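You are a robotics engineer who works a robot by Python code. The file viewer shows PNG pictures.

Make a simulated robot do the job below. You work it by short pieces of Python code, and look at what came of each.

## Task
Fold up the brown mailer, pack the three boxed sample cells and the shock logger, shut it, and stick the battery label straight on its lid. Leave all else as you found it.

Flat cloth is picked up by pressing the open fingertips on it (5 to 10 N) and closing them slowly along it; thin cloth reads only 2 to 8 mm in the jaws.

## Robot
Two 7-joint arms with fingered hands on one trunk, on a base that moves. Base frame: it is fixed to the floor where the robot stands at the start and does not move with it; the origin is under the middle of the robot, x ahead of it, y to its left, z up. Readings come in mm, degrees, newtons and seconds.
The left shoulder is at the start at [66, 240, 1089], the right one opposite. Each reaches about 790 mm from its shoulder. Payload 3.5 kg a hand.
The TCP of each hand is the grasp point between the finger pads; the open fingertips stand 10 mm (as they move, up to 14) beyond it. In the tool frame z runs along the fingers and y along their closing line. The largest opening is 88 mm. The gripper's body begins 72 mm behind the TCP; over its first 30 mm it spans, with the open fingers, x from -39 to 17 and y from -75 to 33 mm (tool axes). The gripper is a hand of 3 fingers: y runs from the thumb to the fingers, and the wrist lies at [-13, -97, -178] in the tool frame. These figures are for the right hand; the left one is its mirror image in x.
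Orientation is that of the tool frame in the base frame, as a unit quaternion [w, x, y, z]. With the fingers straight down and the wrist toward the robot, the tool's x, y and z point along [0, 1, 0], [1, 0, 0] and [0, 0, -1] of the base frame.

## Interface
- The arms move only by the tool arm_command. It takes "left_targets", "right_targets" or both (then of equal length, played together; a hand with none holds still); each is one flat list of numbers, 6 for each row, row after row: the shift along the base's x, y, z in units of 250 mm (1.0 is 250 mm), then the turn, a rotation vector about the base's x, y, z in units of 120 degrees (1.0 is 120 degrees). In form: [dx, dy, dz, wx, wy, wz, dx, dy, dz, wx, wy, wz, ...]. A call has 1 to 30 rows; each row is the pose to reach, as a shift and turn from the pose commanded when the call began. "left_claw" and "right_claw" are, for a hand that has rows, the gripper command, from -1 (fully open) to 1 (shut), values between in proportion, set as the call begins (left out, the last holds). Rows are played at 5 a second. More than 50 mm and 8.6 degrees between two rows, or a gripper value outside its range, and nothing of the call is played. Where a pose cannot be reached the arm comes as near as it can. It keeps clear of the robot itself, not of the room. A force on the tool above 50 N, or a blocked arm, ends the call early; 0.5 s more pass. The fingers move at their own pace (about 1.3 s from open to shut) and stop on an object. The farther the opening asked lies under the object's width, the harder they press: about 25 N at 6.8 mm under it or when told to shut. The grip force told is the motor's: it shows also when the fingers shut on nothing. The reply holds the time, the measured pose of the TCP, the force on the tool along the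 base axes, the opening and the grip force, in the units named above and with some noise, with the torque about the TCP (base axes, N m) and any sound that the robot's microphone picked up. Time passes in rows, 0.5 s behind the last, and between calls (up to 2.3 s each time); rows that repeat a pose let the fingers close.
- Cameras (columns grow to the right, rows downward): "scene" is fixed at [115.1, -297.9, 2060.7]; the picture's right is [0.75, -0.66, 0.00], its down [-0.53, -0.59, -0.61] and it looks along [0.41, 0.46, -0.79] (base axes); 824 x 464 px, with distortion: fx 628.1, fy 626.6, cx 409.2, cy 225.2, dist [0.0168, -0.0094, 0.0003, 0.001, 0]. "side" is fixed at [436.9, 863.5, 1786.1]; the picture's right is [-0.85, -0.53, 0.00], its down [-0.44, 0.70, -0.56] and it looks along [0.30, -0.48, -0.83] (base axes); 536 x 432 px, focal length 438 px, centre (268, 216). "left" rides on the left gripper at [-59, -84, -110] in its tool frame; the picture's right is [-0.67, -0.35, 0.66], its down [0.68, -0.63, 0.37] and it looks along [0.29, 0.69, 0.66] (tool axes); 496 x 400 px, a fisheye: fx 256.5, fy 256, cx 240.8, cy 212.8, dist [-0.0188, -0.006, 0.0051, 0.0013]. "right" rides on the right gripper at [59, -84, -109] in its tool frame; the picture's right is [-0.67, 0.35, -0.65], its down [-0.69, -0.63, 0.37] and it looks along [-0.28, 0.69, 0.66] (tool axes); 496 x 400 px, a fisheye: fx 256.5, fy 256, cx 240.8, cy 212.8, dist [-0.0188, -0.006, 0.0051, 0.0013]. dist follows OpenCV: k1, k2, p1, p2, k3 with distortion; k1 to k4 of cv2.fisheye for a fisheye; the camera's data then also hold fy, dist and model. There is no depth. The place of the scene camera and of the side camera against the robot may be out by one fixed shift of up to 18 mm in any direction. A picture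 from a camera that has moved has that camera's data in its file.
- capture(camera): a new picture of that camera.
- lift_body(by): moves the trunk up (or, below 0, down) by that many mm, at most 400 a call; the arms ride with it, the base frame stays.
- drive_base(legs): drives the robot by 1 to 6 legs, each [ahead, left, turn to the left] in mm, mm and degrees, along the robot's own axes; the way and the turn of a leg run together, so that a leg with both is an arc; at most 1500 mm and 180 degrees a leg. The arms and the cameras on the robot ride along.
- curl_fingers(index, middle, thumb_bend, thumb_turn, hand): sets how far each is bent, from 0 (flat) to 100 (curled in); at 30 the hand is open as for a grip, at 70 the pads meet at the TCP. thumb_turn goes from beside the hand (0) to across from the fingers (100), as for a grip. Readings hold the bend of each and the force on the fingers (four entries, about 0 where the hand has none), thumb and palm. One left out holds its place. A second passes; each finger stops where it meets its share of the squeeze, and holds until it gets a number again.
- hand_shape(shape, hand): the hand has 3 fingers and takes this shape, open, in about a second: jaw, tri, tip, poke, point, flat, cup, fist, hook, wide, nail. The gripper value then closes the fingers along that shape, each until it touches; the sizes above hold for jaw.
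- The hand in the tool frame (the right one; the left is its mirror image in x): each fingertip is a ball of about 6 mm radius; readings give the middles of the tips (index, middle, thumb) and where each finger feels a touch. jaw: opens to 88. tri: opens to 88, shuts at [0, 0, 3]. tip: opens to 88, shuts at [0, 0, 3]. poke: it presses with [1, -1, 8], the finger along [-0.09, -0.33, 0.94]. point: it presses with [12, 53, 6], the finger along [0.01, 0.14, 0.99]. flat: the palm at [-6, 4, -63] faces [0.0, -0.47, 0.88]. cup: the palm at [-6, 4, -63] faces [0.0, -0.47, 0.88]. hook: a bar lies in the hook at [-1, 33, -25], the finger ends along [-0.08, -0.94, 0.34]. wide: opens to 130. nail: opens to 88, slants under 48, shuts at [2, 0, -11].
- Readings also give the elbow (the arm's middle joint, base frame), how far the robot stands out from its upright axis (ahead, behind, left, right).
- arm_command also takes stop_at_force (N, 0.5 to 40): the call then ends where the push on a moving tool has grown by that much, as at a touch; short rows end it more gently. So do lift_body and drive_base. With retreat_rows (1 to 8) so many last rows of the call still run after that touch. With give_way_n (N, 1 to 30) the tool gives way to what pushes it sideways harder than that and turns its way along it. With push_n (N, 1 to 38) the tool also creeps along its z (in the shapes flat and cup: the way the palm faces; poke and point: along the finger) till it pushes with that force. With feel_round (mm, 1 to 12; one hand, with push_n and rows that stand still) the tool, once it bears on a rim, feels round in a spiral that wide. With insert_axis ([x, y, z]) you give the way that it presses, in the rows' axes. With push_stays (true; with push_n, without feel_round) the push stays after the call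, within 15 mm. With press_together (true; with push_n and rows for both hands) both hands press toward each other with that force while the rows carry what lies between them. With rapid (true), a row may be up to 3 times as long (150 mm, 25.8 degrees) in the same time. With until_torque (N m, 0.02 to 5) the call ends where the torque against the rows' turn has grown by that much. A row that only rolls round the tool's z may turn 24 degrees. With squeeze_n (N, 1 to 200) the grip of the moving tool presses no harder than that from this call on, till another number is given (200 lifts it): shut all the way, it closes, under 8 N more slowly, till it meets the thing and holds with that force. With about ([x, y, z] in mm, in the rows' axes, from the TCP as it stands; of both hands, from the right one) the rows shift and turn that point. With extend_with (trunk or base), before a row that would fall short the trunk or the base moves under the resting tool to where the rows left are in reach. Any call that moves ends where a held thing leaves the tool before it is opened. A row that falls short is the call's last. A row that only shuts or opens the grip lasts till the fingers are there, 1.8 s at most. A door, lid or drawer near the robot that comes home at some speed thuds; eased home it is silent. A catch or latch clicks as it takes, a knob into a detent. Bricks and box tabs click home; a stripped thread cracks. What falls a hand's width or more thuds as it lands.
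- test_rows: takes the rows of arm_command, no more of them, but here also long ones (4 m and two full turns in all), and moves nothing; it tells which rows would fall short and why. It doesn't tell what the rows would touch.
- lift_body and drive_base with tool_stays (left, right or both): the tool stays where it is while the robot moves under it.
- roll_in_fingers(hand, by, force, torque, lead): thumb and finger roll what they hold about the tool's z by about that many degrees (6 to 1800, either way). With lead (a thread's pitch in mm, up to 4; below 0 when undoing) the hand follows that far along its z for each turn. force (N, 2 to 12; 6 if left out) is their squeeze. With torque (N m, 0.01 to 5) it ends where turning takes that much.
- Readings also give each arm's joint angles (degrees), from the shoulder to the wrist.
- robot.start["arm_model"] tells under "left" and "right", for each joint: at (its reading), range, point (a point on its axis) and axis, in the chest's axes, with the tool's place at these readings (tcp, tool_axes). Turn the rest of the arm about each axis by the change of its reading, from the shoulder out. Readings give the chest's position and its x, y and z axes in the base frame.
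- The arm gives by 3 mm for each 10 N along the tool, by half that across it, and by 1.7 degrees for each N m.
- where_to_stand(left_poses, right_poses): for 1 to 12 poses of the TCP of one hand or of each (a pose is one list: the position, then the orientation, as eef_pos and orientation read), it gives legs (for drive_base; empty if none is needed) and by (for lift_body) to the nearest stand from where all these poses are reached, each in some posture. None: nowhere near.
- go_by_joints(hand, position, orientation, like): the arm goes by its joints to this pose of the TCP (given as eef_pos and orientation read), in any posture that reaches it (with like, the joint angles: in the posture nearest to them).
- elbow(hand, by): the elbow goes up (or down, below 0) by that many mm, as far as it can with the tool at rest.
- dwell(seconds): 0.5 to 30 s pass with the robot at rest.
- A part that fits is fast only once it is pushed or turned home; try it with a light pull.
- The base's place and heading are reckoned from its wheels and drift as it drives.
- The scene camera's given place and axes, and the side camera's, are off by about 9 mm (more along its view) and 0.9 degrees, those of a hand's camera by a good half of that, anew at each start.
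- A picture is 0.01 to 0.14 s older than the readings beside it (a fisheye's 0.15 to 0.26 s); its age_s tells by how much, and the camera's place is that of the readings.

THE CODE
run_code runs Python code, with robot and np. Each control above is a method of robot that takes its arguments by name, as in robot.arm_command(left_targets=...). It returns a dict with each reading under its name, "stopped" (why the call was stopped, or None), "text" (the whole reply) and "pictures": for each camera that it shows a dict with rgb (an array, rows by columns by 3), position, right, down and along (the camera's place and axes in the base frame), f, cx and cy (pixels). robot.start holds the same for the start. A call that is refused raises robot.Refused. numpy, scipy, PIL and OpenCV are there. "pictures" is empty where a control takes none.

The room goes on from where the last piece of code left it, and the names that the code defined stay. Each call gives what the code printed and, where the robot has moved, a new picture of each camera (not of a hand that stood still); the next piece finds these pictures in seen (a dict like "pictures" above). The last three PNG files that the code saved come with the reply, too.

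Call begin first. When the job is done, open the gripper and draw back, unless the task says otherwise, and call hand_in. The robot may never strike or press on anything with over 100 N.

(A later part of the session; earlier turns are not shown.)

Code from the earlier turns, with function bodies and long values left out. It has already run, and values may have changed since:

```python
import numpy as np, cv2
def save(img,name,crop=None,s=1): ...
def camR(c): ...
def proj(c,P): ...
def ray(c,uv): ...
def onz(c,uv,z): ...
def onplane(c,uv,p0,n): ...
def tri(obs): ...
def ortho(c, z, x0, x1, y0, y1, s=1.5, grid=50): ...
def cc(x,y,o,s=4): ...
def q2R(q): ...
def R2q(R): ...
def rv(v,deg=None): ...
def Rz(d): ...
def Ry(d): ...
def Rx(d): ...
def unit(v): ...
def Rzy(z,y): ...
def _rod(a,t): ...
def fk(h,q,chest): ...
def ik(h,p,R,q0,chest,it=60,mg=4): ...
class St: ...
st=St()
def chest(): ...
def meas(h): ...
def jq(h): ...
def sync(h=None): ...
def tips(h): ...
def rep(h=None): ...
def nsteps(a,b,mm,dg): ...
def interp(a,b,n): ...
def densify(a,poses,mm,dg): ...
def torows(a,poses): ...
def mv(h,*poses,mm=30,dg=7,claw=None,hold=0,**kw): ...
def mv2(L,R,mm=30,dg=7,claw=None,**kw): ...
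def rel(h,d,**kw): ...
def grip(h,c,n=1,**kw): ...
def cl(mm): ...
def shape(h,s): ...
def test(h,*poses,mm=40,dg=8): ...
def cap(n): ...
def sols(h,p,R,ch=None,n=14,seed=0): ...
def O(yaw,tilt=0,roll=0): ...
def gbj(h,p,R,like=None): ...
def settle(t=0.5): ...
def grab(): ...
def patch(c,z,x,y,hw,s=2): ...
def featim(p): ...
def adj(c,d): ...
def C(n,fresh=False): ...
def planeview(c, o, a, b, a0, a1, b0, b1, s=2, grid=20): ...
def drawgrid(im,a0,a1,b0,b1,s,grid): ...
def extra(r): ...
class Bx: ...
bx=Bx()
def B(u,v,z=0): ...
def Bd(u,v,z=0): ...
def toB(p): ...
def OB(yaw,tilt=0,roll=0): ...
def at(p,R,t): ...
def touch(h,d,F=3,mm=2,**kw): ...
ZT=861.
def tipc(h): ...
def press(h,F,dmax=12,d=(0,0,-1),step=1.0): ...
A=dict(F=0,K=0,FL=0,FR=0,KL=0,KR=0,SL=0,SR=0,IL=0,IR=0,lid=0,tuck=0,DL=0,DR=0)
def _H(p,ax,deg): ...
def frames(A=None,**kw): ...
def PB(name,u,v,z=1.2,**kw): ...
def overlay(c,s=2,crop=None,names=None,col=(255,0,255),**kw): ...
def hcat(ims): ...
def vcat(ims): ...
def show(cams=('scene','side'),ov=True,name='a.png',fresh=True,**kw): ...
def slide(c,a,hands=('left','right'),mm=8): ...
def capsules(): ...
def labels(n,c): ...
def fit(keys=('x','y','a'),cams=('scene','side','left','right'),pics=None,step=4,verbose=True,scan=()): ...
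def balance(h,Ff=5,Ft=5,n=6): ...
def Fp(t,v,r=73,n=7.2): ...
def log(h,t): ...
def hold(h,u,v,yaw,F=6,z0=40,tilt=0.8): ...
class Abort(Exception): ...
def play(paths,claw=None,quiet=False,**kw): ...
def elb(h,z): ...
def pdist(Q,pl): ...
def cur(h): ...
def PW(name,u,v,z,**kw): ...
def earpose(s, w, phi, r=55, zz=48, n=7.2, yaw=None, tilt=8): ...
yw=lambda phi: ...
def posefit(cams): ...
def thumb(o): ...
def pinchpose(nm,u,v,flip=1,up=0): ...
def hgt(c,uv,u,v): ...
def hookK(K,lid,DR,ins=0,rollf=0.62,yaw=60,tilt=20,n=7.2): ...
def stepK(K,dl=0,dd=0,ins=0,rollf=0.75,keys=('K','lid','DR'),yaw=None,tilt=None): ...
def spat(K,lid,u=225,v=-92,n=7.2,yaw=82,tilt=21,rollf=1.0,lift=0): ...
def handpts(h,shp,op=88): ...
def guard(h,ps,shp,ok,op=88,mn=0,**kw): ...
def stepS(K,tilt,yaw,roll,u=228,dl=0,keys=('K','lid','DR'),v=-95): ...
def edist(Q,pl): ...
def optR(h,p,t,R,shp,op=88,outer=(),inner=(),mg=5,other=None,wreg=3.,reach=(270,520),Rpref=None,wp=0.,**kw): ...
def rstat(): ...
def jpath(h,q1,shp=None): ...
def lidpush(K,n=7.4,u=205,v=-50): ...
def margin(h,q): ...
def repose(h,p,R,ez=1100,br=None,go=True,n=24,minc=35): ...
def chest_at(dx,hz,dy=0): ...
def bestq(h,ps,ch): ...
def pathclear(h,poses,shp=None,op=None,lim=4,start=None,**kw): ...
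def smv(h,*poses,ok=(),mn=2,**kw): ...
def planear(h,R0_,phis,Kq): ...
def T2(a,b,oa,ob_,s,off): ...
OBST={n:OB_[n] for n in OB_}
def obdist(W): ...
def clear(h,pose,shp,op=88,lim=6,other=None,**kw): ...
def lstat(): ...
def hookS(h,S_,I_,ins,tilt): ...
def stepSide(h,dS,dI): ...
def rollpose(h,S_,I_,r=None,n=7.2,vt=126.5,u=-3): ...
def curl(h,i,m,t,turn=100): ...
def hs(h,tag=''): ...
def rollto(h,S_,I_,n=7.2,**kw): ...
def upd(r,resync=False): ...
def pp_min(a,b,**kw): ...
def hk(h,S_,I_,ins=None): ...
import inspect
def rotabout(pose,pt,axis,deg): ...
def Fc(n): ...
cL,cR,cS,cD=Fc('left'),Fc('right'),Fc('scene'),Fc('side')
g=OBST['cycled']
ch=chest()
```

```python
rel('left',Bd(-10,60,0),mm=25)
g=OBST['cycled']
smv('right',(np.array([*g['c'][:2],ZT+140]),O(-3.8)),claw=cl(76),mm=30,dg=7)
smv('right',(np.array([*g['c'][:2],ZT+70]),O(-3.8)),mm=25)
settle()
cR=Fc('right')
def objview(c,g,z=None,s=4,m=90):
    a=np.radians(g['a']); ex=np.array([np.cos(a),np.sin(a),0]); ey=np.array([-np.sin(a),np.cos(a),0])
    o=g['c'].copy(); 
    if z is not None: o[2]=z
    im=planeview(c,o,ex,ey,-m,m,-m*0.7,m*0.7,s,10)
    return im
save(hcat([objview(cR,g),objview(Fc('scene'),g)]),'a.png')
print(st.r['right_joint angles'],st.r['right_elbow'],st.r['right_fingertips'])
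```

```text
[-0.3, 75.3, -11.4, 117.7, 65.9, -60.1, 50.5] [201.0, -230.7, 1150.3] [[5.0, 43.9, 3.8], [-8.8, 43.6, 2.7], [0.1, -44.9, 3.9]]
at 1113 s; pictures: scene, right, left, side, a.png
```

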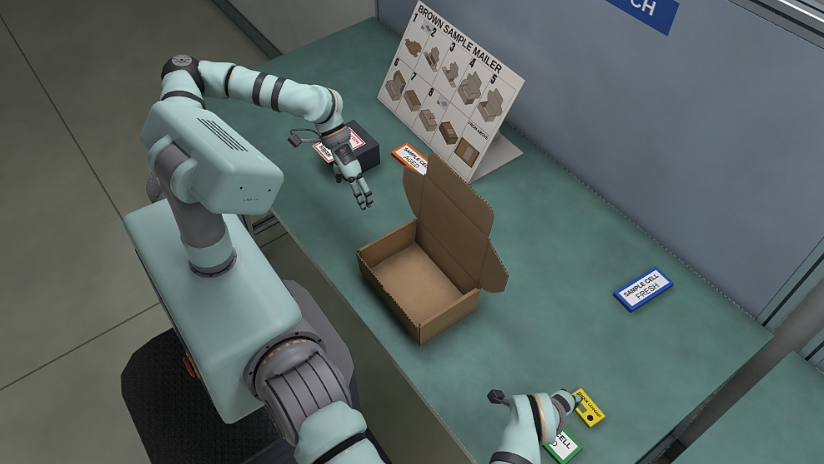

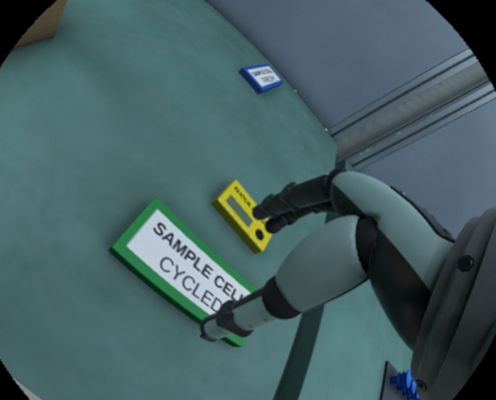

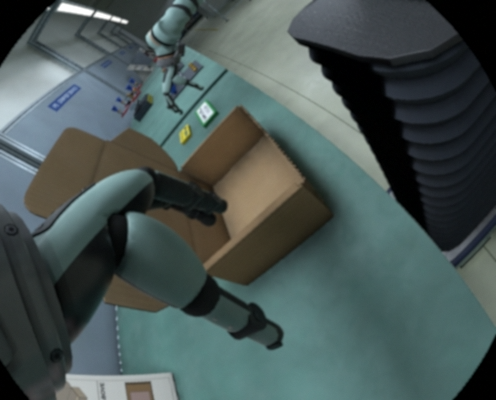

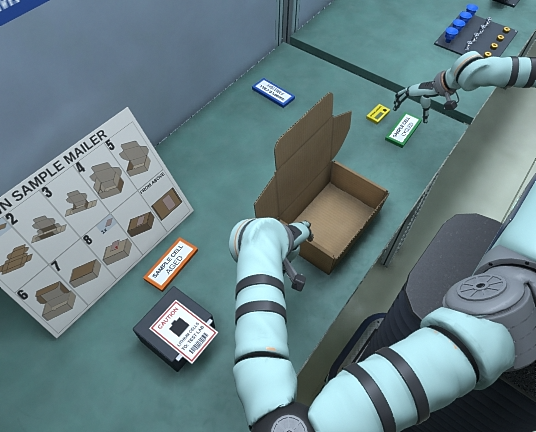

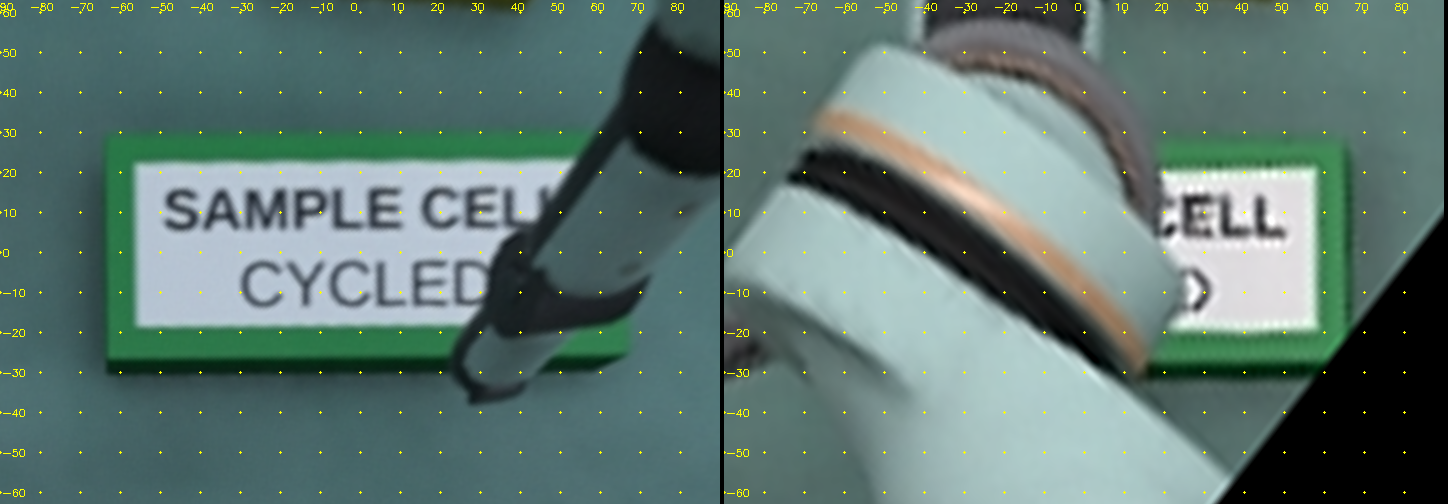

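```python
def objpt(g,dx,dy,z):
    a=np.radians(g['a']); ex=np.array([np.cos(a),np.sin(a),0]); ey=np.array([-np.sin(a),np.cos(a),0])
    p=g['c']+dx*ex+dy*ey; p[2]=z; return p
g=OBST.pop('cycled')
p=objpt(g,1.5,1.5,ZT+25)
mv('right',(p,O(-3.6)),mm=15,hold=3); f0=np.array(st.r['right_mean force'])
p[2]=ZT+12.5
mv('right',(p,O(-3.6)),mm=5,hold=2); hs('right')
grip('right',1,8,squeeze_n=14); print(st.r['right_opening'],st.r['right_gripper_force'],st.r['right_finger forces'],st.r['right_contact_force'],tips('right'))
rel('right',np.array([0,0,25]),mm=6,hold=5); print(f0,st.r['right_mean force'],st.r['right_opening'],st.r['right_finger forces'],st.r['right_touch'],st.r['right_torque'])
```

```text
[35.0, 35.0, 33.0, 98.0] [[-403.0, 9.0], [-416.0, 10.0], [-412.0, 9.0]] [0.1, 0.1, 0.1, 0.0, 0.1, 0.1] [-0.2, 0.5, 0.2] [0.0, 0.1, 0.0, 0.1, 0.1, 0.0] []
51.3 13.7 [8.2, 4.6, 0.0, 0.0, 12.6, 0.0] [-0.6, 0.0, -0.2] [[ 608.39904585 -140.43457818  870.68067805]
 [ 607.48413498 -153.80369271  870.77924152]
 [ 544.98451839 -140.37843899  870.80132274]]
[ 0.08 -0.19  0.23] [0.09, -0.14, -1.3] 49.9 [8.7, 4.5, 0.0, 0.1, 13.2, 0.1] [[4.8, 25.0, 3.6], [-8.9, 24.6, 3.0], [-0.8, -31.4, 3.2]] [-0.01, -0.02, 0.02]
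at 1120 s; pictures: scene, right, side
```

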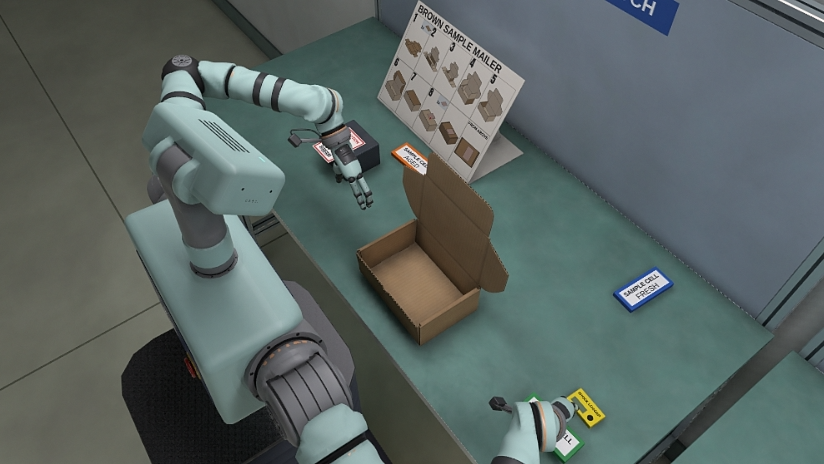

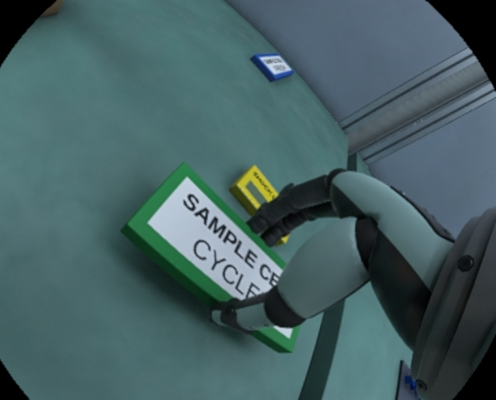

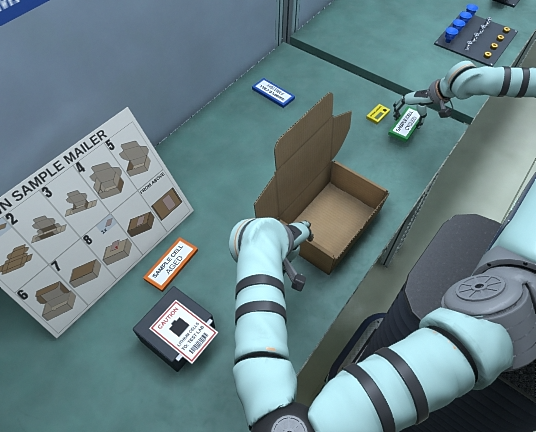

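```python
print(st.r['right_fingertips'])
p[2]=ZT+12.5
mv('right',(p,O(-3.6)),mm=5,hold=2); print(st.r['right_contact_force'])
grip('right',cl(68),4)
p[2]=ZT+10
mv('right',(p,O(-3.6)),mm=5,hold=2); print(st.r['right_finger forces'],tips('right'))
grip('right',1,8,squeeze_n=14); print(st.r['right_opening'],st.r['right_gripper_force'],st.r['right_finger forces'],st.r['right_contact_force'],tips('right'))
rel('right',np.array([0,0,25]),mm=6,hold=5); print(st.r['right_mean force'],st.r['right_opening'],st.r['right_finger forces'],st.r['right_fingertips'],st.r['right_touch'],st.r['right_torque'])
cR=Fc('right'); pz,Rm=meas('right')
save(planeview(cR,pz+np.array([0,0,2]),-Rm[:,0],Rm[:,1],-90,90,-60,60,5,10),'a.png')
```

```text
[[4.9, 27.6, 2.9], [-9.4, 28.3, 2.9], [-0.8, -35.1, 2.5]]
[1.1, 0.7, -0.1]
[0.1, 0.0, 0.1, 0.0, 0.0, 0.0] [[ 618.90011449 -141.34114357  867.54364913]
 [ 617.60156943 -154.48969714  868.29152597]
 [ 537.55721915 -141.29964312  868.87843554]]
49.8 13.7 [8.7, 4.4, 0.0, 0.1, 13.2, 0.0] [-0.5, -0.9, -0.2] [[ 606.44288514 -140.37681807  869.09995817]
 [ 605.78821619 -154.35988523  868.34151146]
 [ 543.65520917 -141.56159457  869.35304288]]
[0.4, 0.09, -1.18] 49.8 [8.6, 4.4, 0.0, 0.0, 13.1, 0.0] [[5.0, 27.6, 2.4], [-9.0, 27.8, 3.1], [0.0, -35.0, 2.4]] [[4.7, 24.8, 2.9], [-10.1, 23.8, 2.8], [-0.6, -30.6, 2.8]] [0.0, 0.02, 0.02]
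at 1129 s; pictures: scene, side, a.png
```

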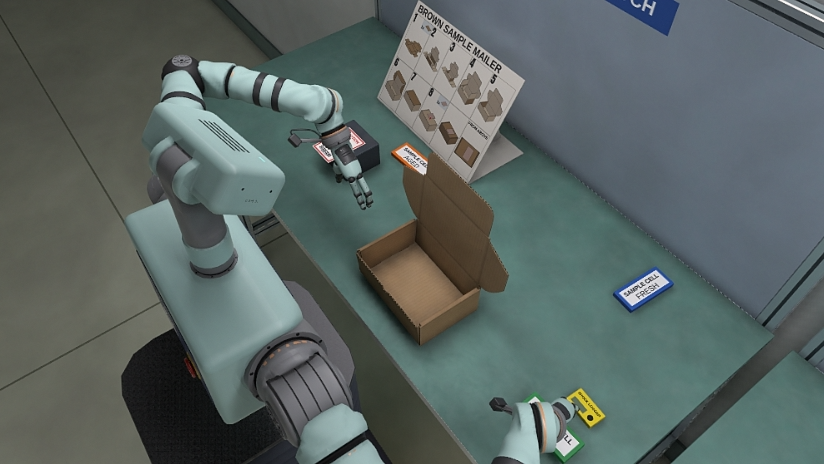

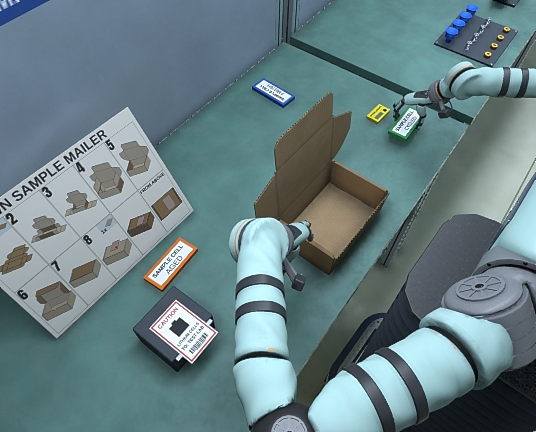

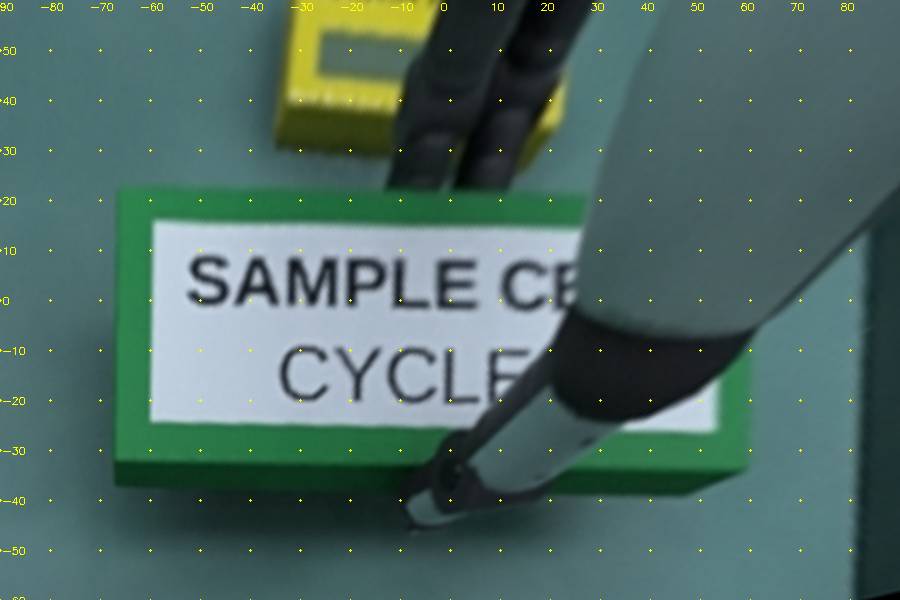

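```python
p,Rm=st.cmd['right']
smv('right',(np.array([p[0],p[1],ZT+125]),None),mm=20,ok=('logger',))
smv('right',(B(10,0,125),OB(0)),mm=30,dg=6)
smv('right',(B(12,0,30),OB(0)),mm=15,hold=4); print(st.r['right_mean force'],st.r['right_opening'],st.r['right_joint angles'],st.r['right_elbow'])
for z in (16,13,12):
    mv('right',(B(12,0,z),OB(0)),mm=4,hold=4,quiet=True); print(z,st.r['right_mean force'],np.round(toB(tips('right')),1).tolist())
    if st.r['right_mean force'][2]>0.3: break
```

```text
[0.22, -0.33, -1.43] 49.0 [49.6, 20.5, -67.0, 108.2, 53.2, -117.6, 121.1] [449.5, -15.5, 1043.3]
16 [-0.14, 0.03, -1.09] [[39.6, 5.4, 15.1], [39.8, -8.6, 14.5], [-22.6, 0.5, 15.5]]
13 [0.07, -0.09, -1.35] [[40.6, 4.6, 10.8], [40.8, -9.4, 10.1], [-21.9, -0.5, 11.6]]
12 [-0.33, -0.3, 0.53] [[40.4, 5.0, 9.8], [41.1, -9.3, 9.8], [-22.3, -0.1, 11.0]]
at 1141 s; pictures: scene, right, side
```

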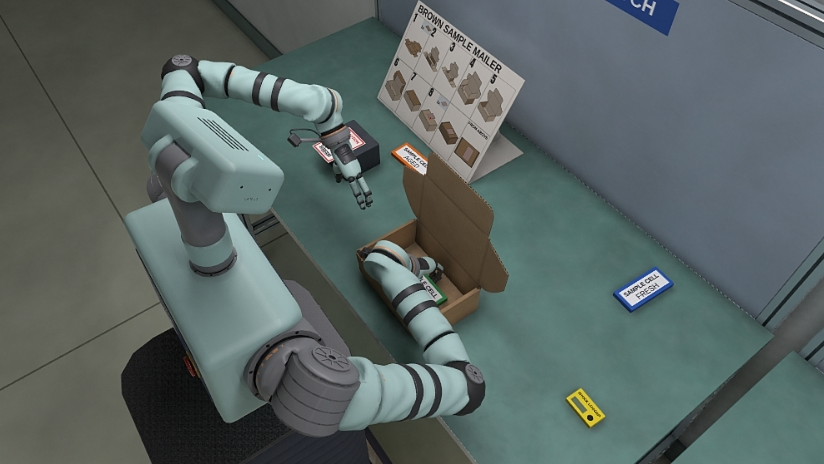

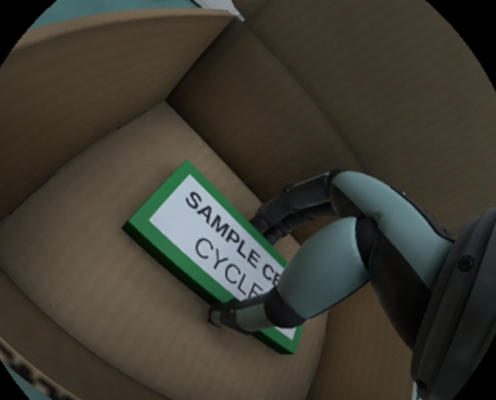

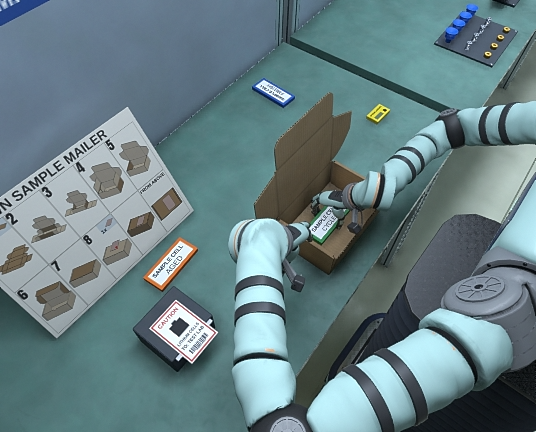

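```python
grip('right',cl(70),5)
cR=Fc('right'); save(cR['rgb'],'b.png',None,2)
mv('right',(B(10,0,40),OB(0)),mm=10)
cR=Fc('right')
save(planeview(cR,B(0,0,14),Bd(0,-1,0),Bd(1,0,0),-120,120,-80,80,4,10),'a.png')
smv('right',(B(5,0,130),OB(0)),mm=20)
smv('right',(B(-10,-250,140),OB(50)),mm=30,dg=6)
print(st.r['right_joint angles'],st.r['right_elbow'])
g=OBST['aged']
for hz in (1232,1160,1120,1094):
    for dx in (0,20):
        ch=chest_at(dx,hz)
        print(hz,dx,[bestq('left',(np.array([*g['c'][:2],ZT+z]),O(-1.5)),ch) for z in (10,125)],[bestq('left',(B(12,0,z),OB(0)),ch) for z in (24,125)])
```

```text
[20.8, 69.9, -18.5, 127.2, 97.0, -74.5, 18.2] [277.1, -224.2, 1137.0]
1232 0 [(62, 4), (67, 4)] [(33, 4), (24, 4)]
1232 20 [(70, 4), (61, 4)] [(29, 4), (20, 4)]
1160 0 [(63, 4), (58, 4)] [(21, 4), (17, 4)]
1160 20 [(57, 4), (52, 4)] [(18, 4), (13, 4)]
1120 0 [(55, 4), (54, 4)] [(16, 4), (14, 4)]
1120 20 [(50, 4), (48, 4)] [(12, 4), (11, 4)]
1094 0 [(51, 4), (52, 4)] [(13, 4), (13, 4)]
1094 20 [(46, 4), (46, 4)] [(9, 7), (10, 4)]
at 1149 s; pictures: scene, right, side, b.png, a.png
```

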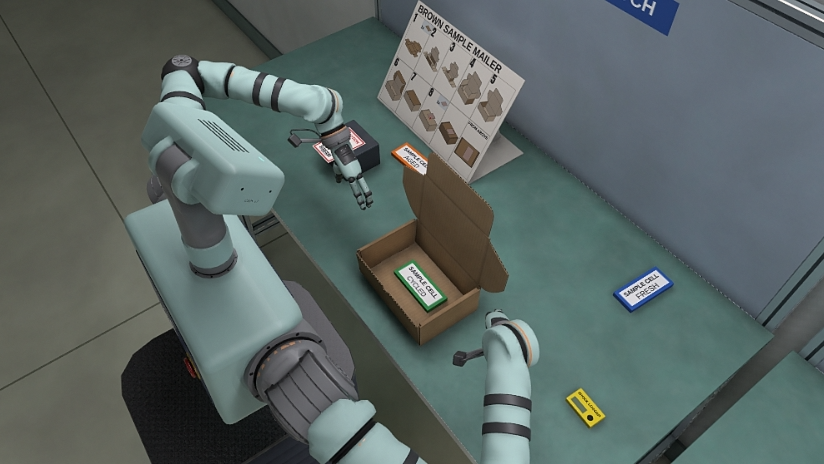

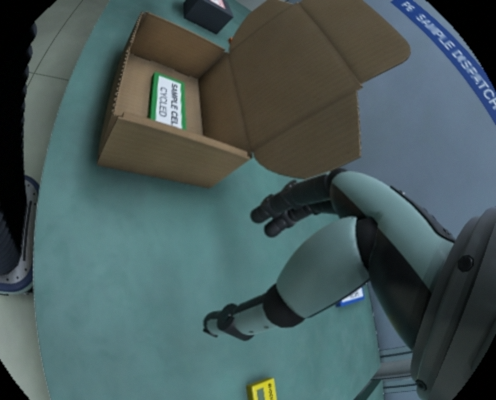

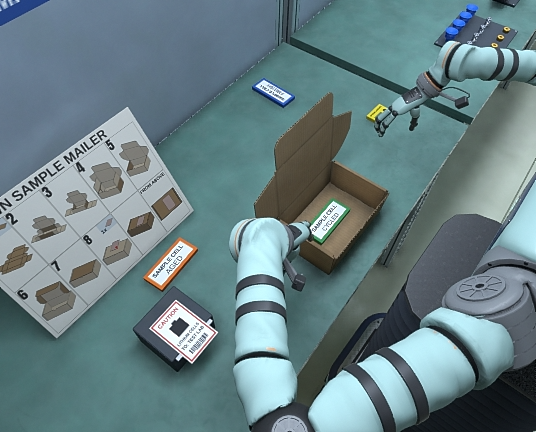

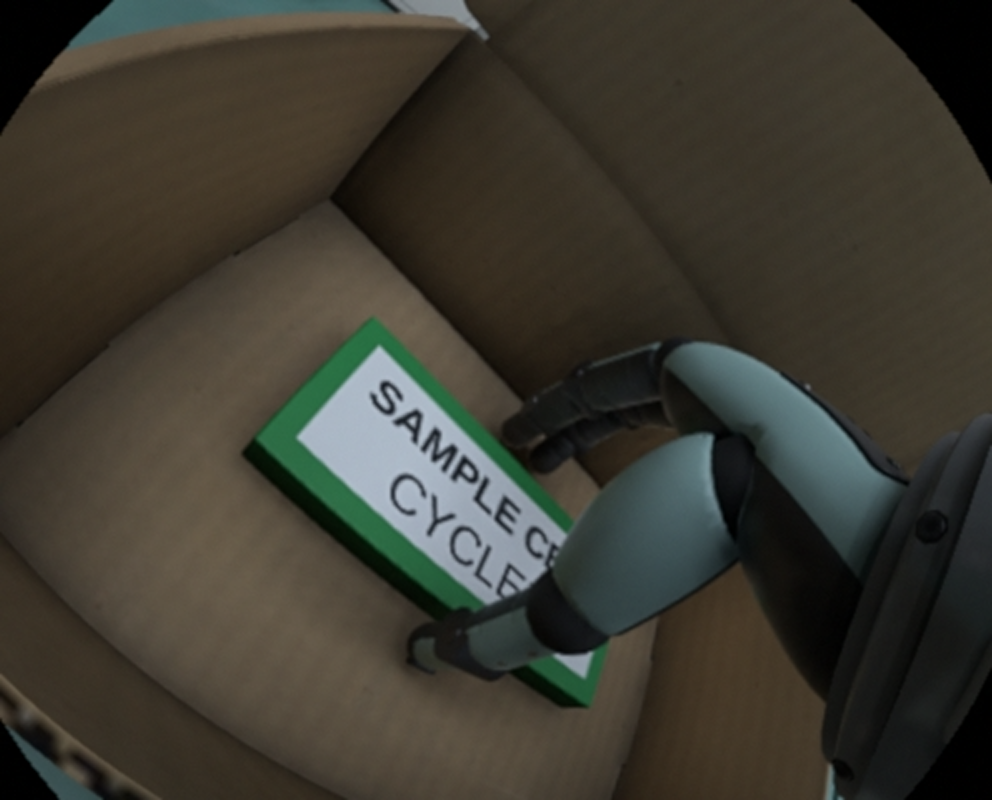

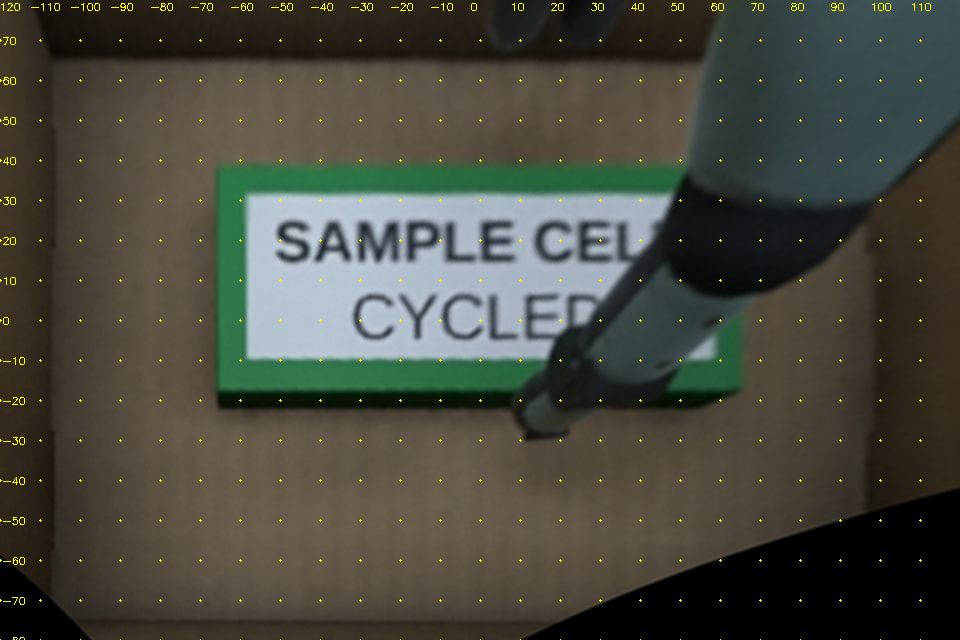

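```python
g=OBST['aged']
ps=[(np.array([660,570,1030.]),O(-30)),(np.array([800,566,1010.]),O(-1.5)),(np.array([*g['c'][:2],ZT+110]),O(-1.5)),(np.array([*g['c'][:2],ZT+65]),O(-1.5))]
print(pathclear('left',ps,lim=30))
print(test('left',*ps))
smv('left',*ps[:2],claw=cl(72),mm=30,dg=7,mn=8)
print(st.r['left_joint angles'],st.r['left_elbow'])
cL=Fc('left')
save(hcat([objview(cL,g),objview(Fc('side'),g)]),'a.png')
```

```text
{}
every row is in reach
left fingertips at the last pose, as now bent (base frame): [[924.0, 560.0, 924.0], [926.0, 574.0, 923.0], [825.0, 567.0, 925.0]]
[58.3, 74.8, -58.3, 101.9, 75.7, -69.7, 73.3] [481.0, 764.9, 1223.3]
at 1152 s; pictures: scene, left, side, a.png
```

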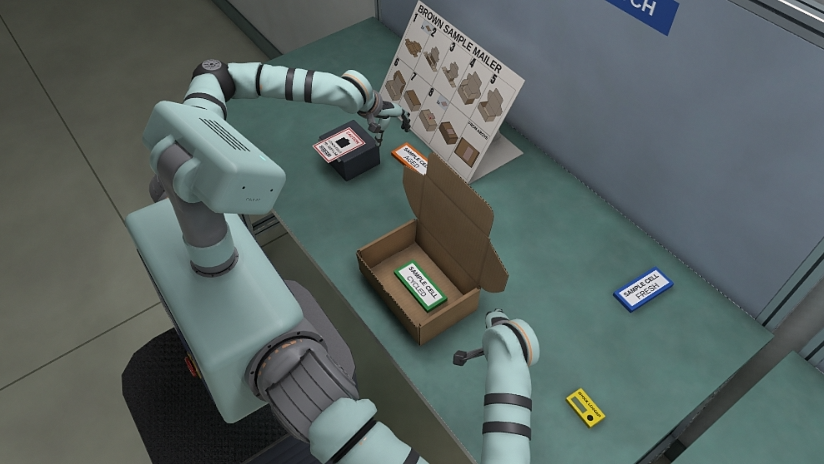

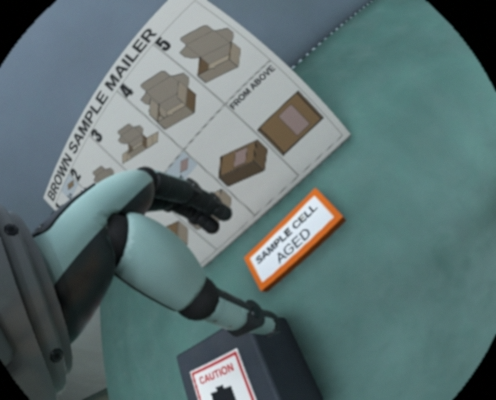

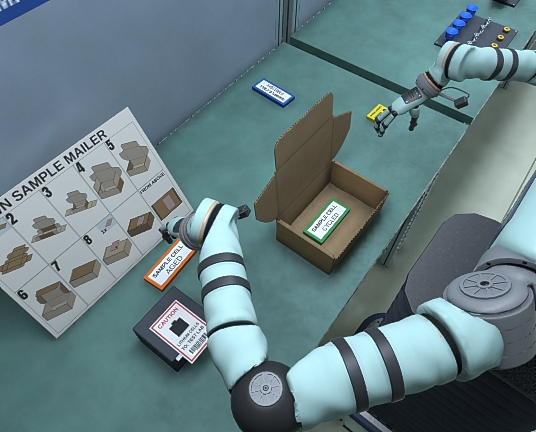

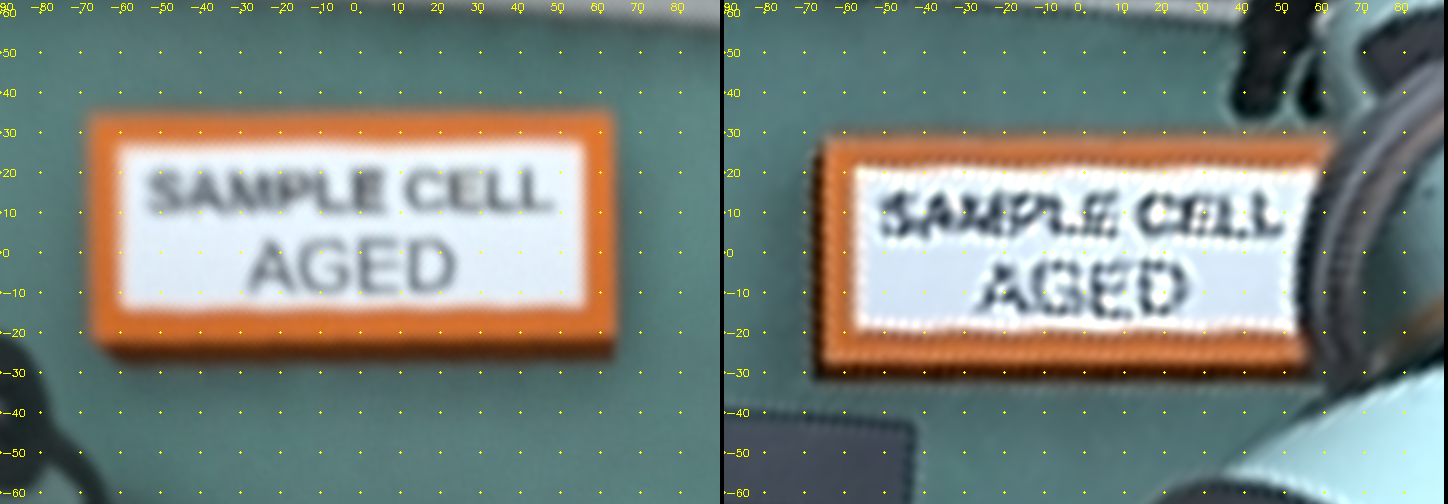

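```python
smv('left',(np.array([*g['c'][:2],ZT+110]),O(-1.5)),(np.array([*g['c'][:2],ZT+65]),O(-1.5)),mm=20,mn=8,hold=3); settle()
cL=Fc('left')
save(objview(cL,g,s=5,m=100),'a.png')
print(st.r['left_joint angles'],st.r['left_elbow'],st.r['left_fingertips'],meas('left')[0],st.cmd['left'][0])
```

```text
[57.3, 57.3, -59.7, 73.1, 69.4, -57.2, 57.6] [525.3, 708.4, 1162.7] [[-5.1, 41.3, 3.3], [9.2, 41.8, 2.6], [0.2, -42.7, 2.4]] [876.1 564.8 924.7] [876.1 564.8 924.7]
at 1155 s; pictures: scene, left, side, a.png
```

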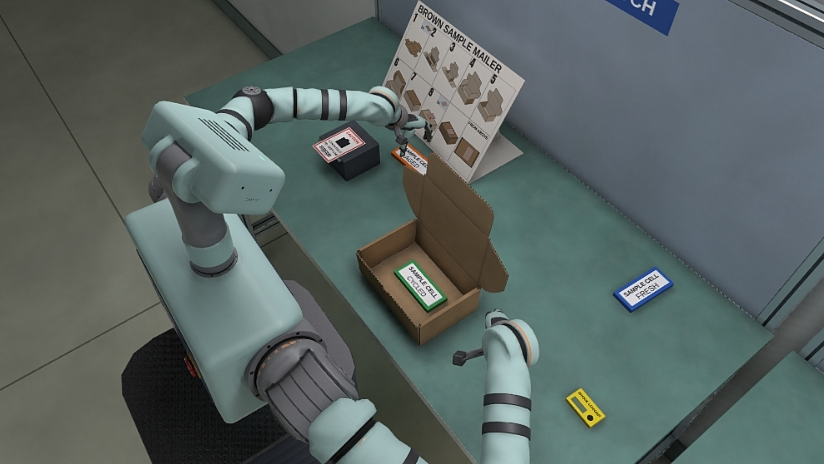

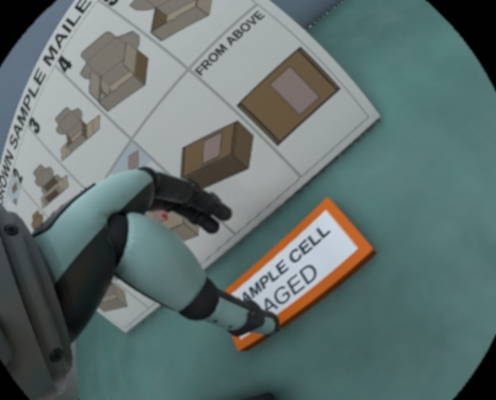

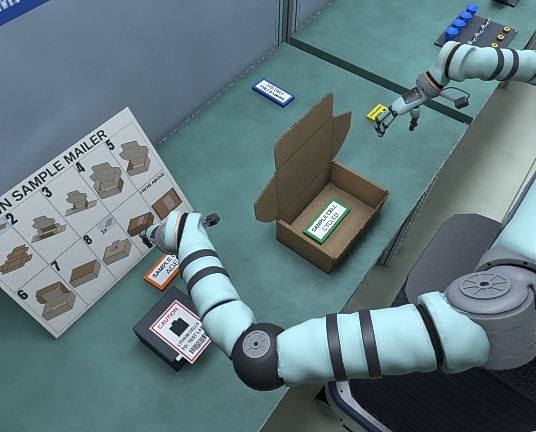

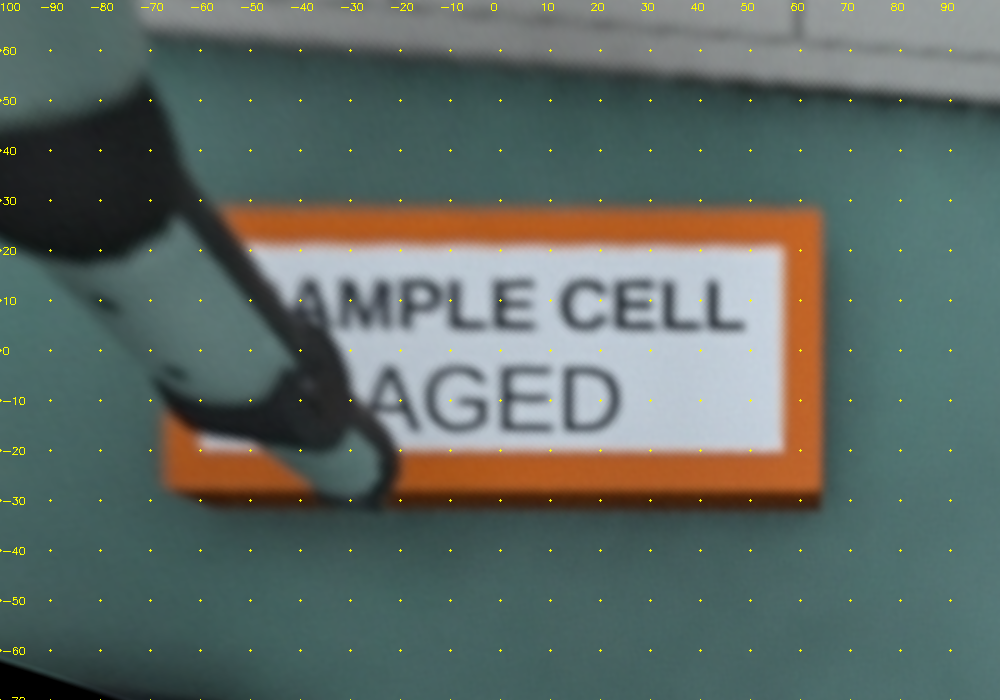

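```python
g=OBST.pop('aged')
def pick(h,p,R,sq=14,lift=25):
    p=np.array(p,float)
    mv(h,(p+[0,0,14],R),mm=15,hold=3,quiet=True); f0=np.array(st.r[h+'_mean force'])
    mv(h,(p,R),mm=5,hold=3,quiet=True); print('down',st.r[h+'_finger forces'],np.round(tips(h)[:,2]-ZT,1))
    if max(st.r[h+'_finger forces'])>3: raise Abort('touch on the way down')
    grip(h,1,8,squeeze_n=sq); print('grip',st.r[h+'_opening'],st.r[h+'_finger forces'],st.r[h+'_contact_force'],np.round(tips(h)[:,2]-ZT,1))
    if lift:
        rel(h,np.array([0,0,lift]),mm=6,hold=5,quiet=True); print('lift',f0,st.r[h+'_mean force'],st.r[h+'_opening'],st.r[h+'_finger forces'],st.r[h+'_fingertips'])
pick('left',objpt(g,-0.5,2,ZT+10),O(-1.5))
cL=Fc('left'); pz,Rm=meas('left')
save(planeview(cL,pz+np.array([0,0,2]),-Rm[:,0],Rm[:,1],-90,90,-60,60,5,10),'a.png')
```

```text
down [0.1, 0.0, 0.0, 0.0, 0.0, 0.0] [7.4 8.1 8.3]
grip 50.5 [9.0, 4.7, 0.0, 0.0, 13.6, 0.0] [0.7, 0.1, 0.0] [8.1 7.4 7.4]
lift [-0.09 -0.02 -0.38] [-0.14, 0.07, -1.42] 50.3 [9.0, 4.7, 0.0, 0.1, 13.6, 0.1] [[-5.9, 28.7, 2.5], [9.4, 28.4, 3.2], [-0.3, -34.9, 3.2]]
at 1162 s; pictures: scene, left, side, a.png
```

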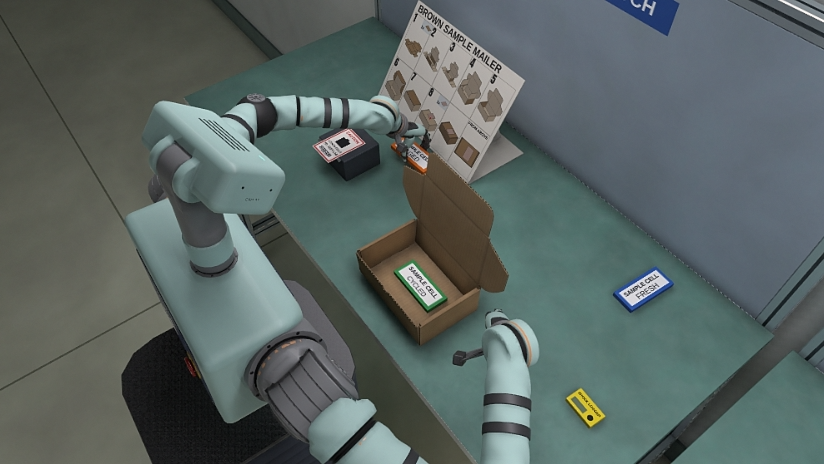

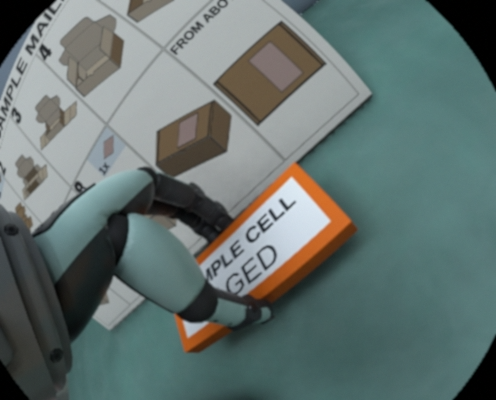

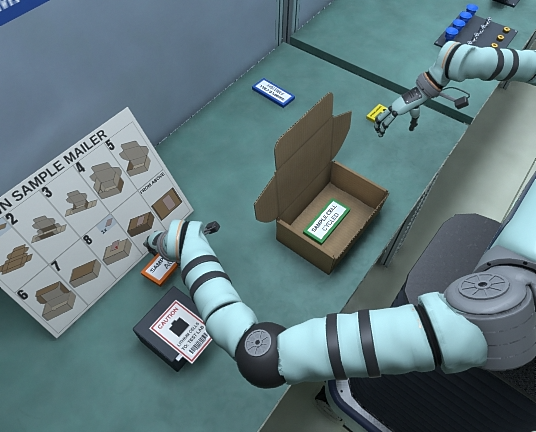

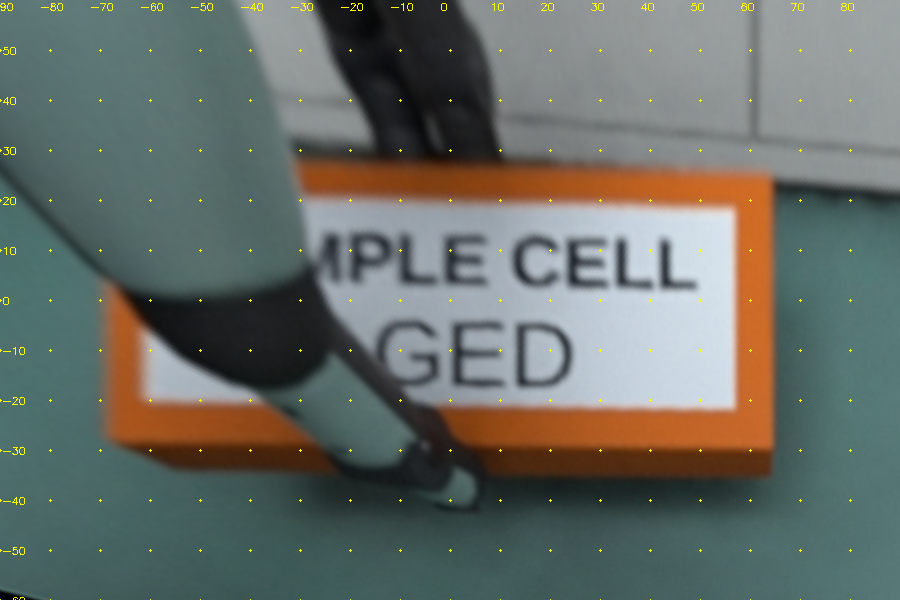

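```python
p,Rm=st.cmd['left']
smv('left',(np.array([p[0]-8,p[1],ZT+125]),None),mm=20)
smv('left',(np.array([800,560,ZT+130.]),None),(B(5,290,130),OB(0)),(B(10,0,125),OB(1.2)),mm=30,dg=6,mn=8)
smv('left',(B(12.5,1,42),OB(1.2)),mm=15,hold=4); print(st.r['left_mean force'],st.r['left_opening'],st.r['left_joint angles'],st.r['left_elbow'])
def setdown(h,u,v,R,zs,thr=0.1):
    for z in zs:
        mv(h,(B(u,v,z),R),mm=3,hold=4,quiet=True); print(z,st.r[h+'_mean force'],np.round(toB(tips(h))[:,2],1).tolist())
        if st.r[h+'_mean force'][2]>thr: return z
setdown('left',12.5,1,OB(1.2),(30,27,25.5,24,23,22))
```

```text
[0.07, -0.2, -1.23] 49.6 [62.9, 29.8, -78.3, 114.0, 62.5, -113.2, 133.6] [564.7, 574.5, 1105.4]
30 [-0.24, -0.1, -1.26] [28.6, 28.0, 27.7]
27 [0.0, 0.3, -1.3] [25.3, 24.7, 24.4]
25.5 [0.13, 0.1, -0.35] [23.9, 23.2, 23.0]
24 [0.51, -0.07, 2.62] [23.5, 22.9, 22.6]
at 1176 s; pictures: scene, left, side
```

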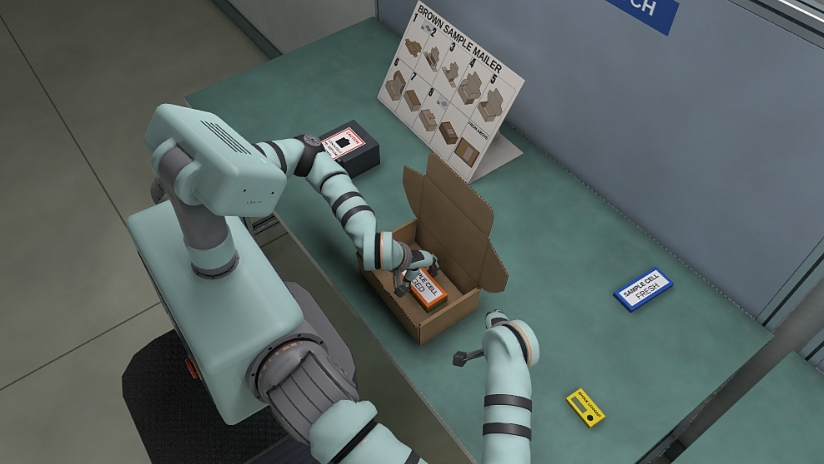

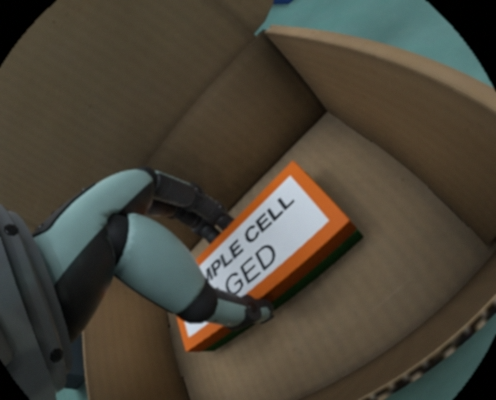

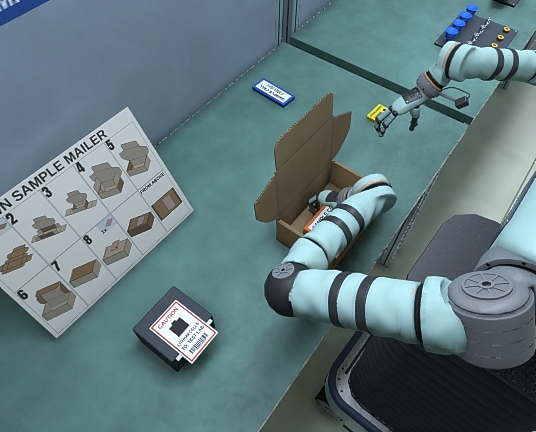

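```python
mv('left',(B(12.5,1,25),OB(1.2)),mm=3,quiet=True)
grip('left',cl(70),5)
mv('left',(B(10,0,55),OB(0)),mm=10)
smv('left',(B(5,0,130),OB(0)),mm=20)
smv('left',(B(-10,230,160),OB(-50)),mm=30,dg=6)
print(st.r['left_joint angles'],st.r['left_elbow'])
g=OBST['fresh']
from scipy.spatial.transform import Rotation as Ro
def quat(R): q=Ro.from_matrix(R).as_quat(); return [q[3],q[0],q[1],q[2]]
r_=robot.where_to_stand(right_poses=[[*g['c'][:2],ZT+z,*quat(O(79.1))] for z in (10,60)])
print(r_['text'])
cD=Fc('side'); cS=Fc('scene')
save(cD['rgb'],'a.png',(260,180,536,432),4)
save(Fc('right')['rgb'],'b.png',None,2)
save(Fc('left')['rgb'],'c.png',None,2)
```

```text
[45.5, 91.7, -50.5, 130.1, 98.5, -48.2, 14.7] [409.7, 808.5, 1260.0]
legs: [[150.0, -150.0, 0.0], [0.0, 0.0, 30.0]]
by: -100.0
at 1184 s; pictures: scene, left, side, a.png, b.png, c.png
```

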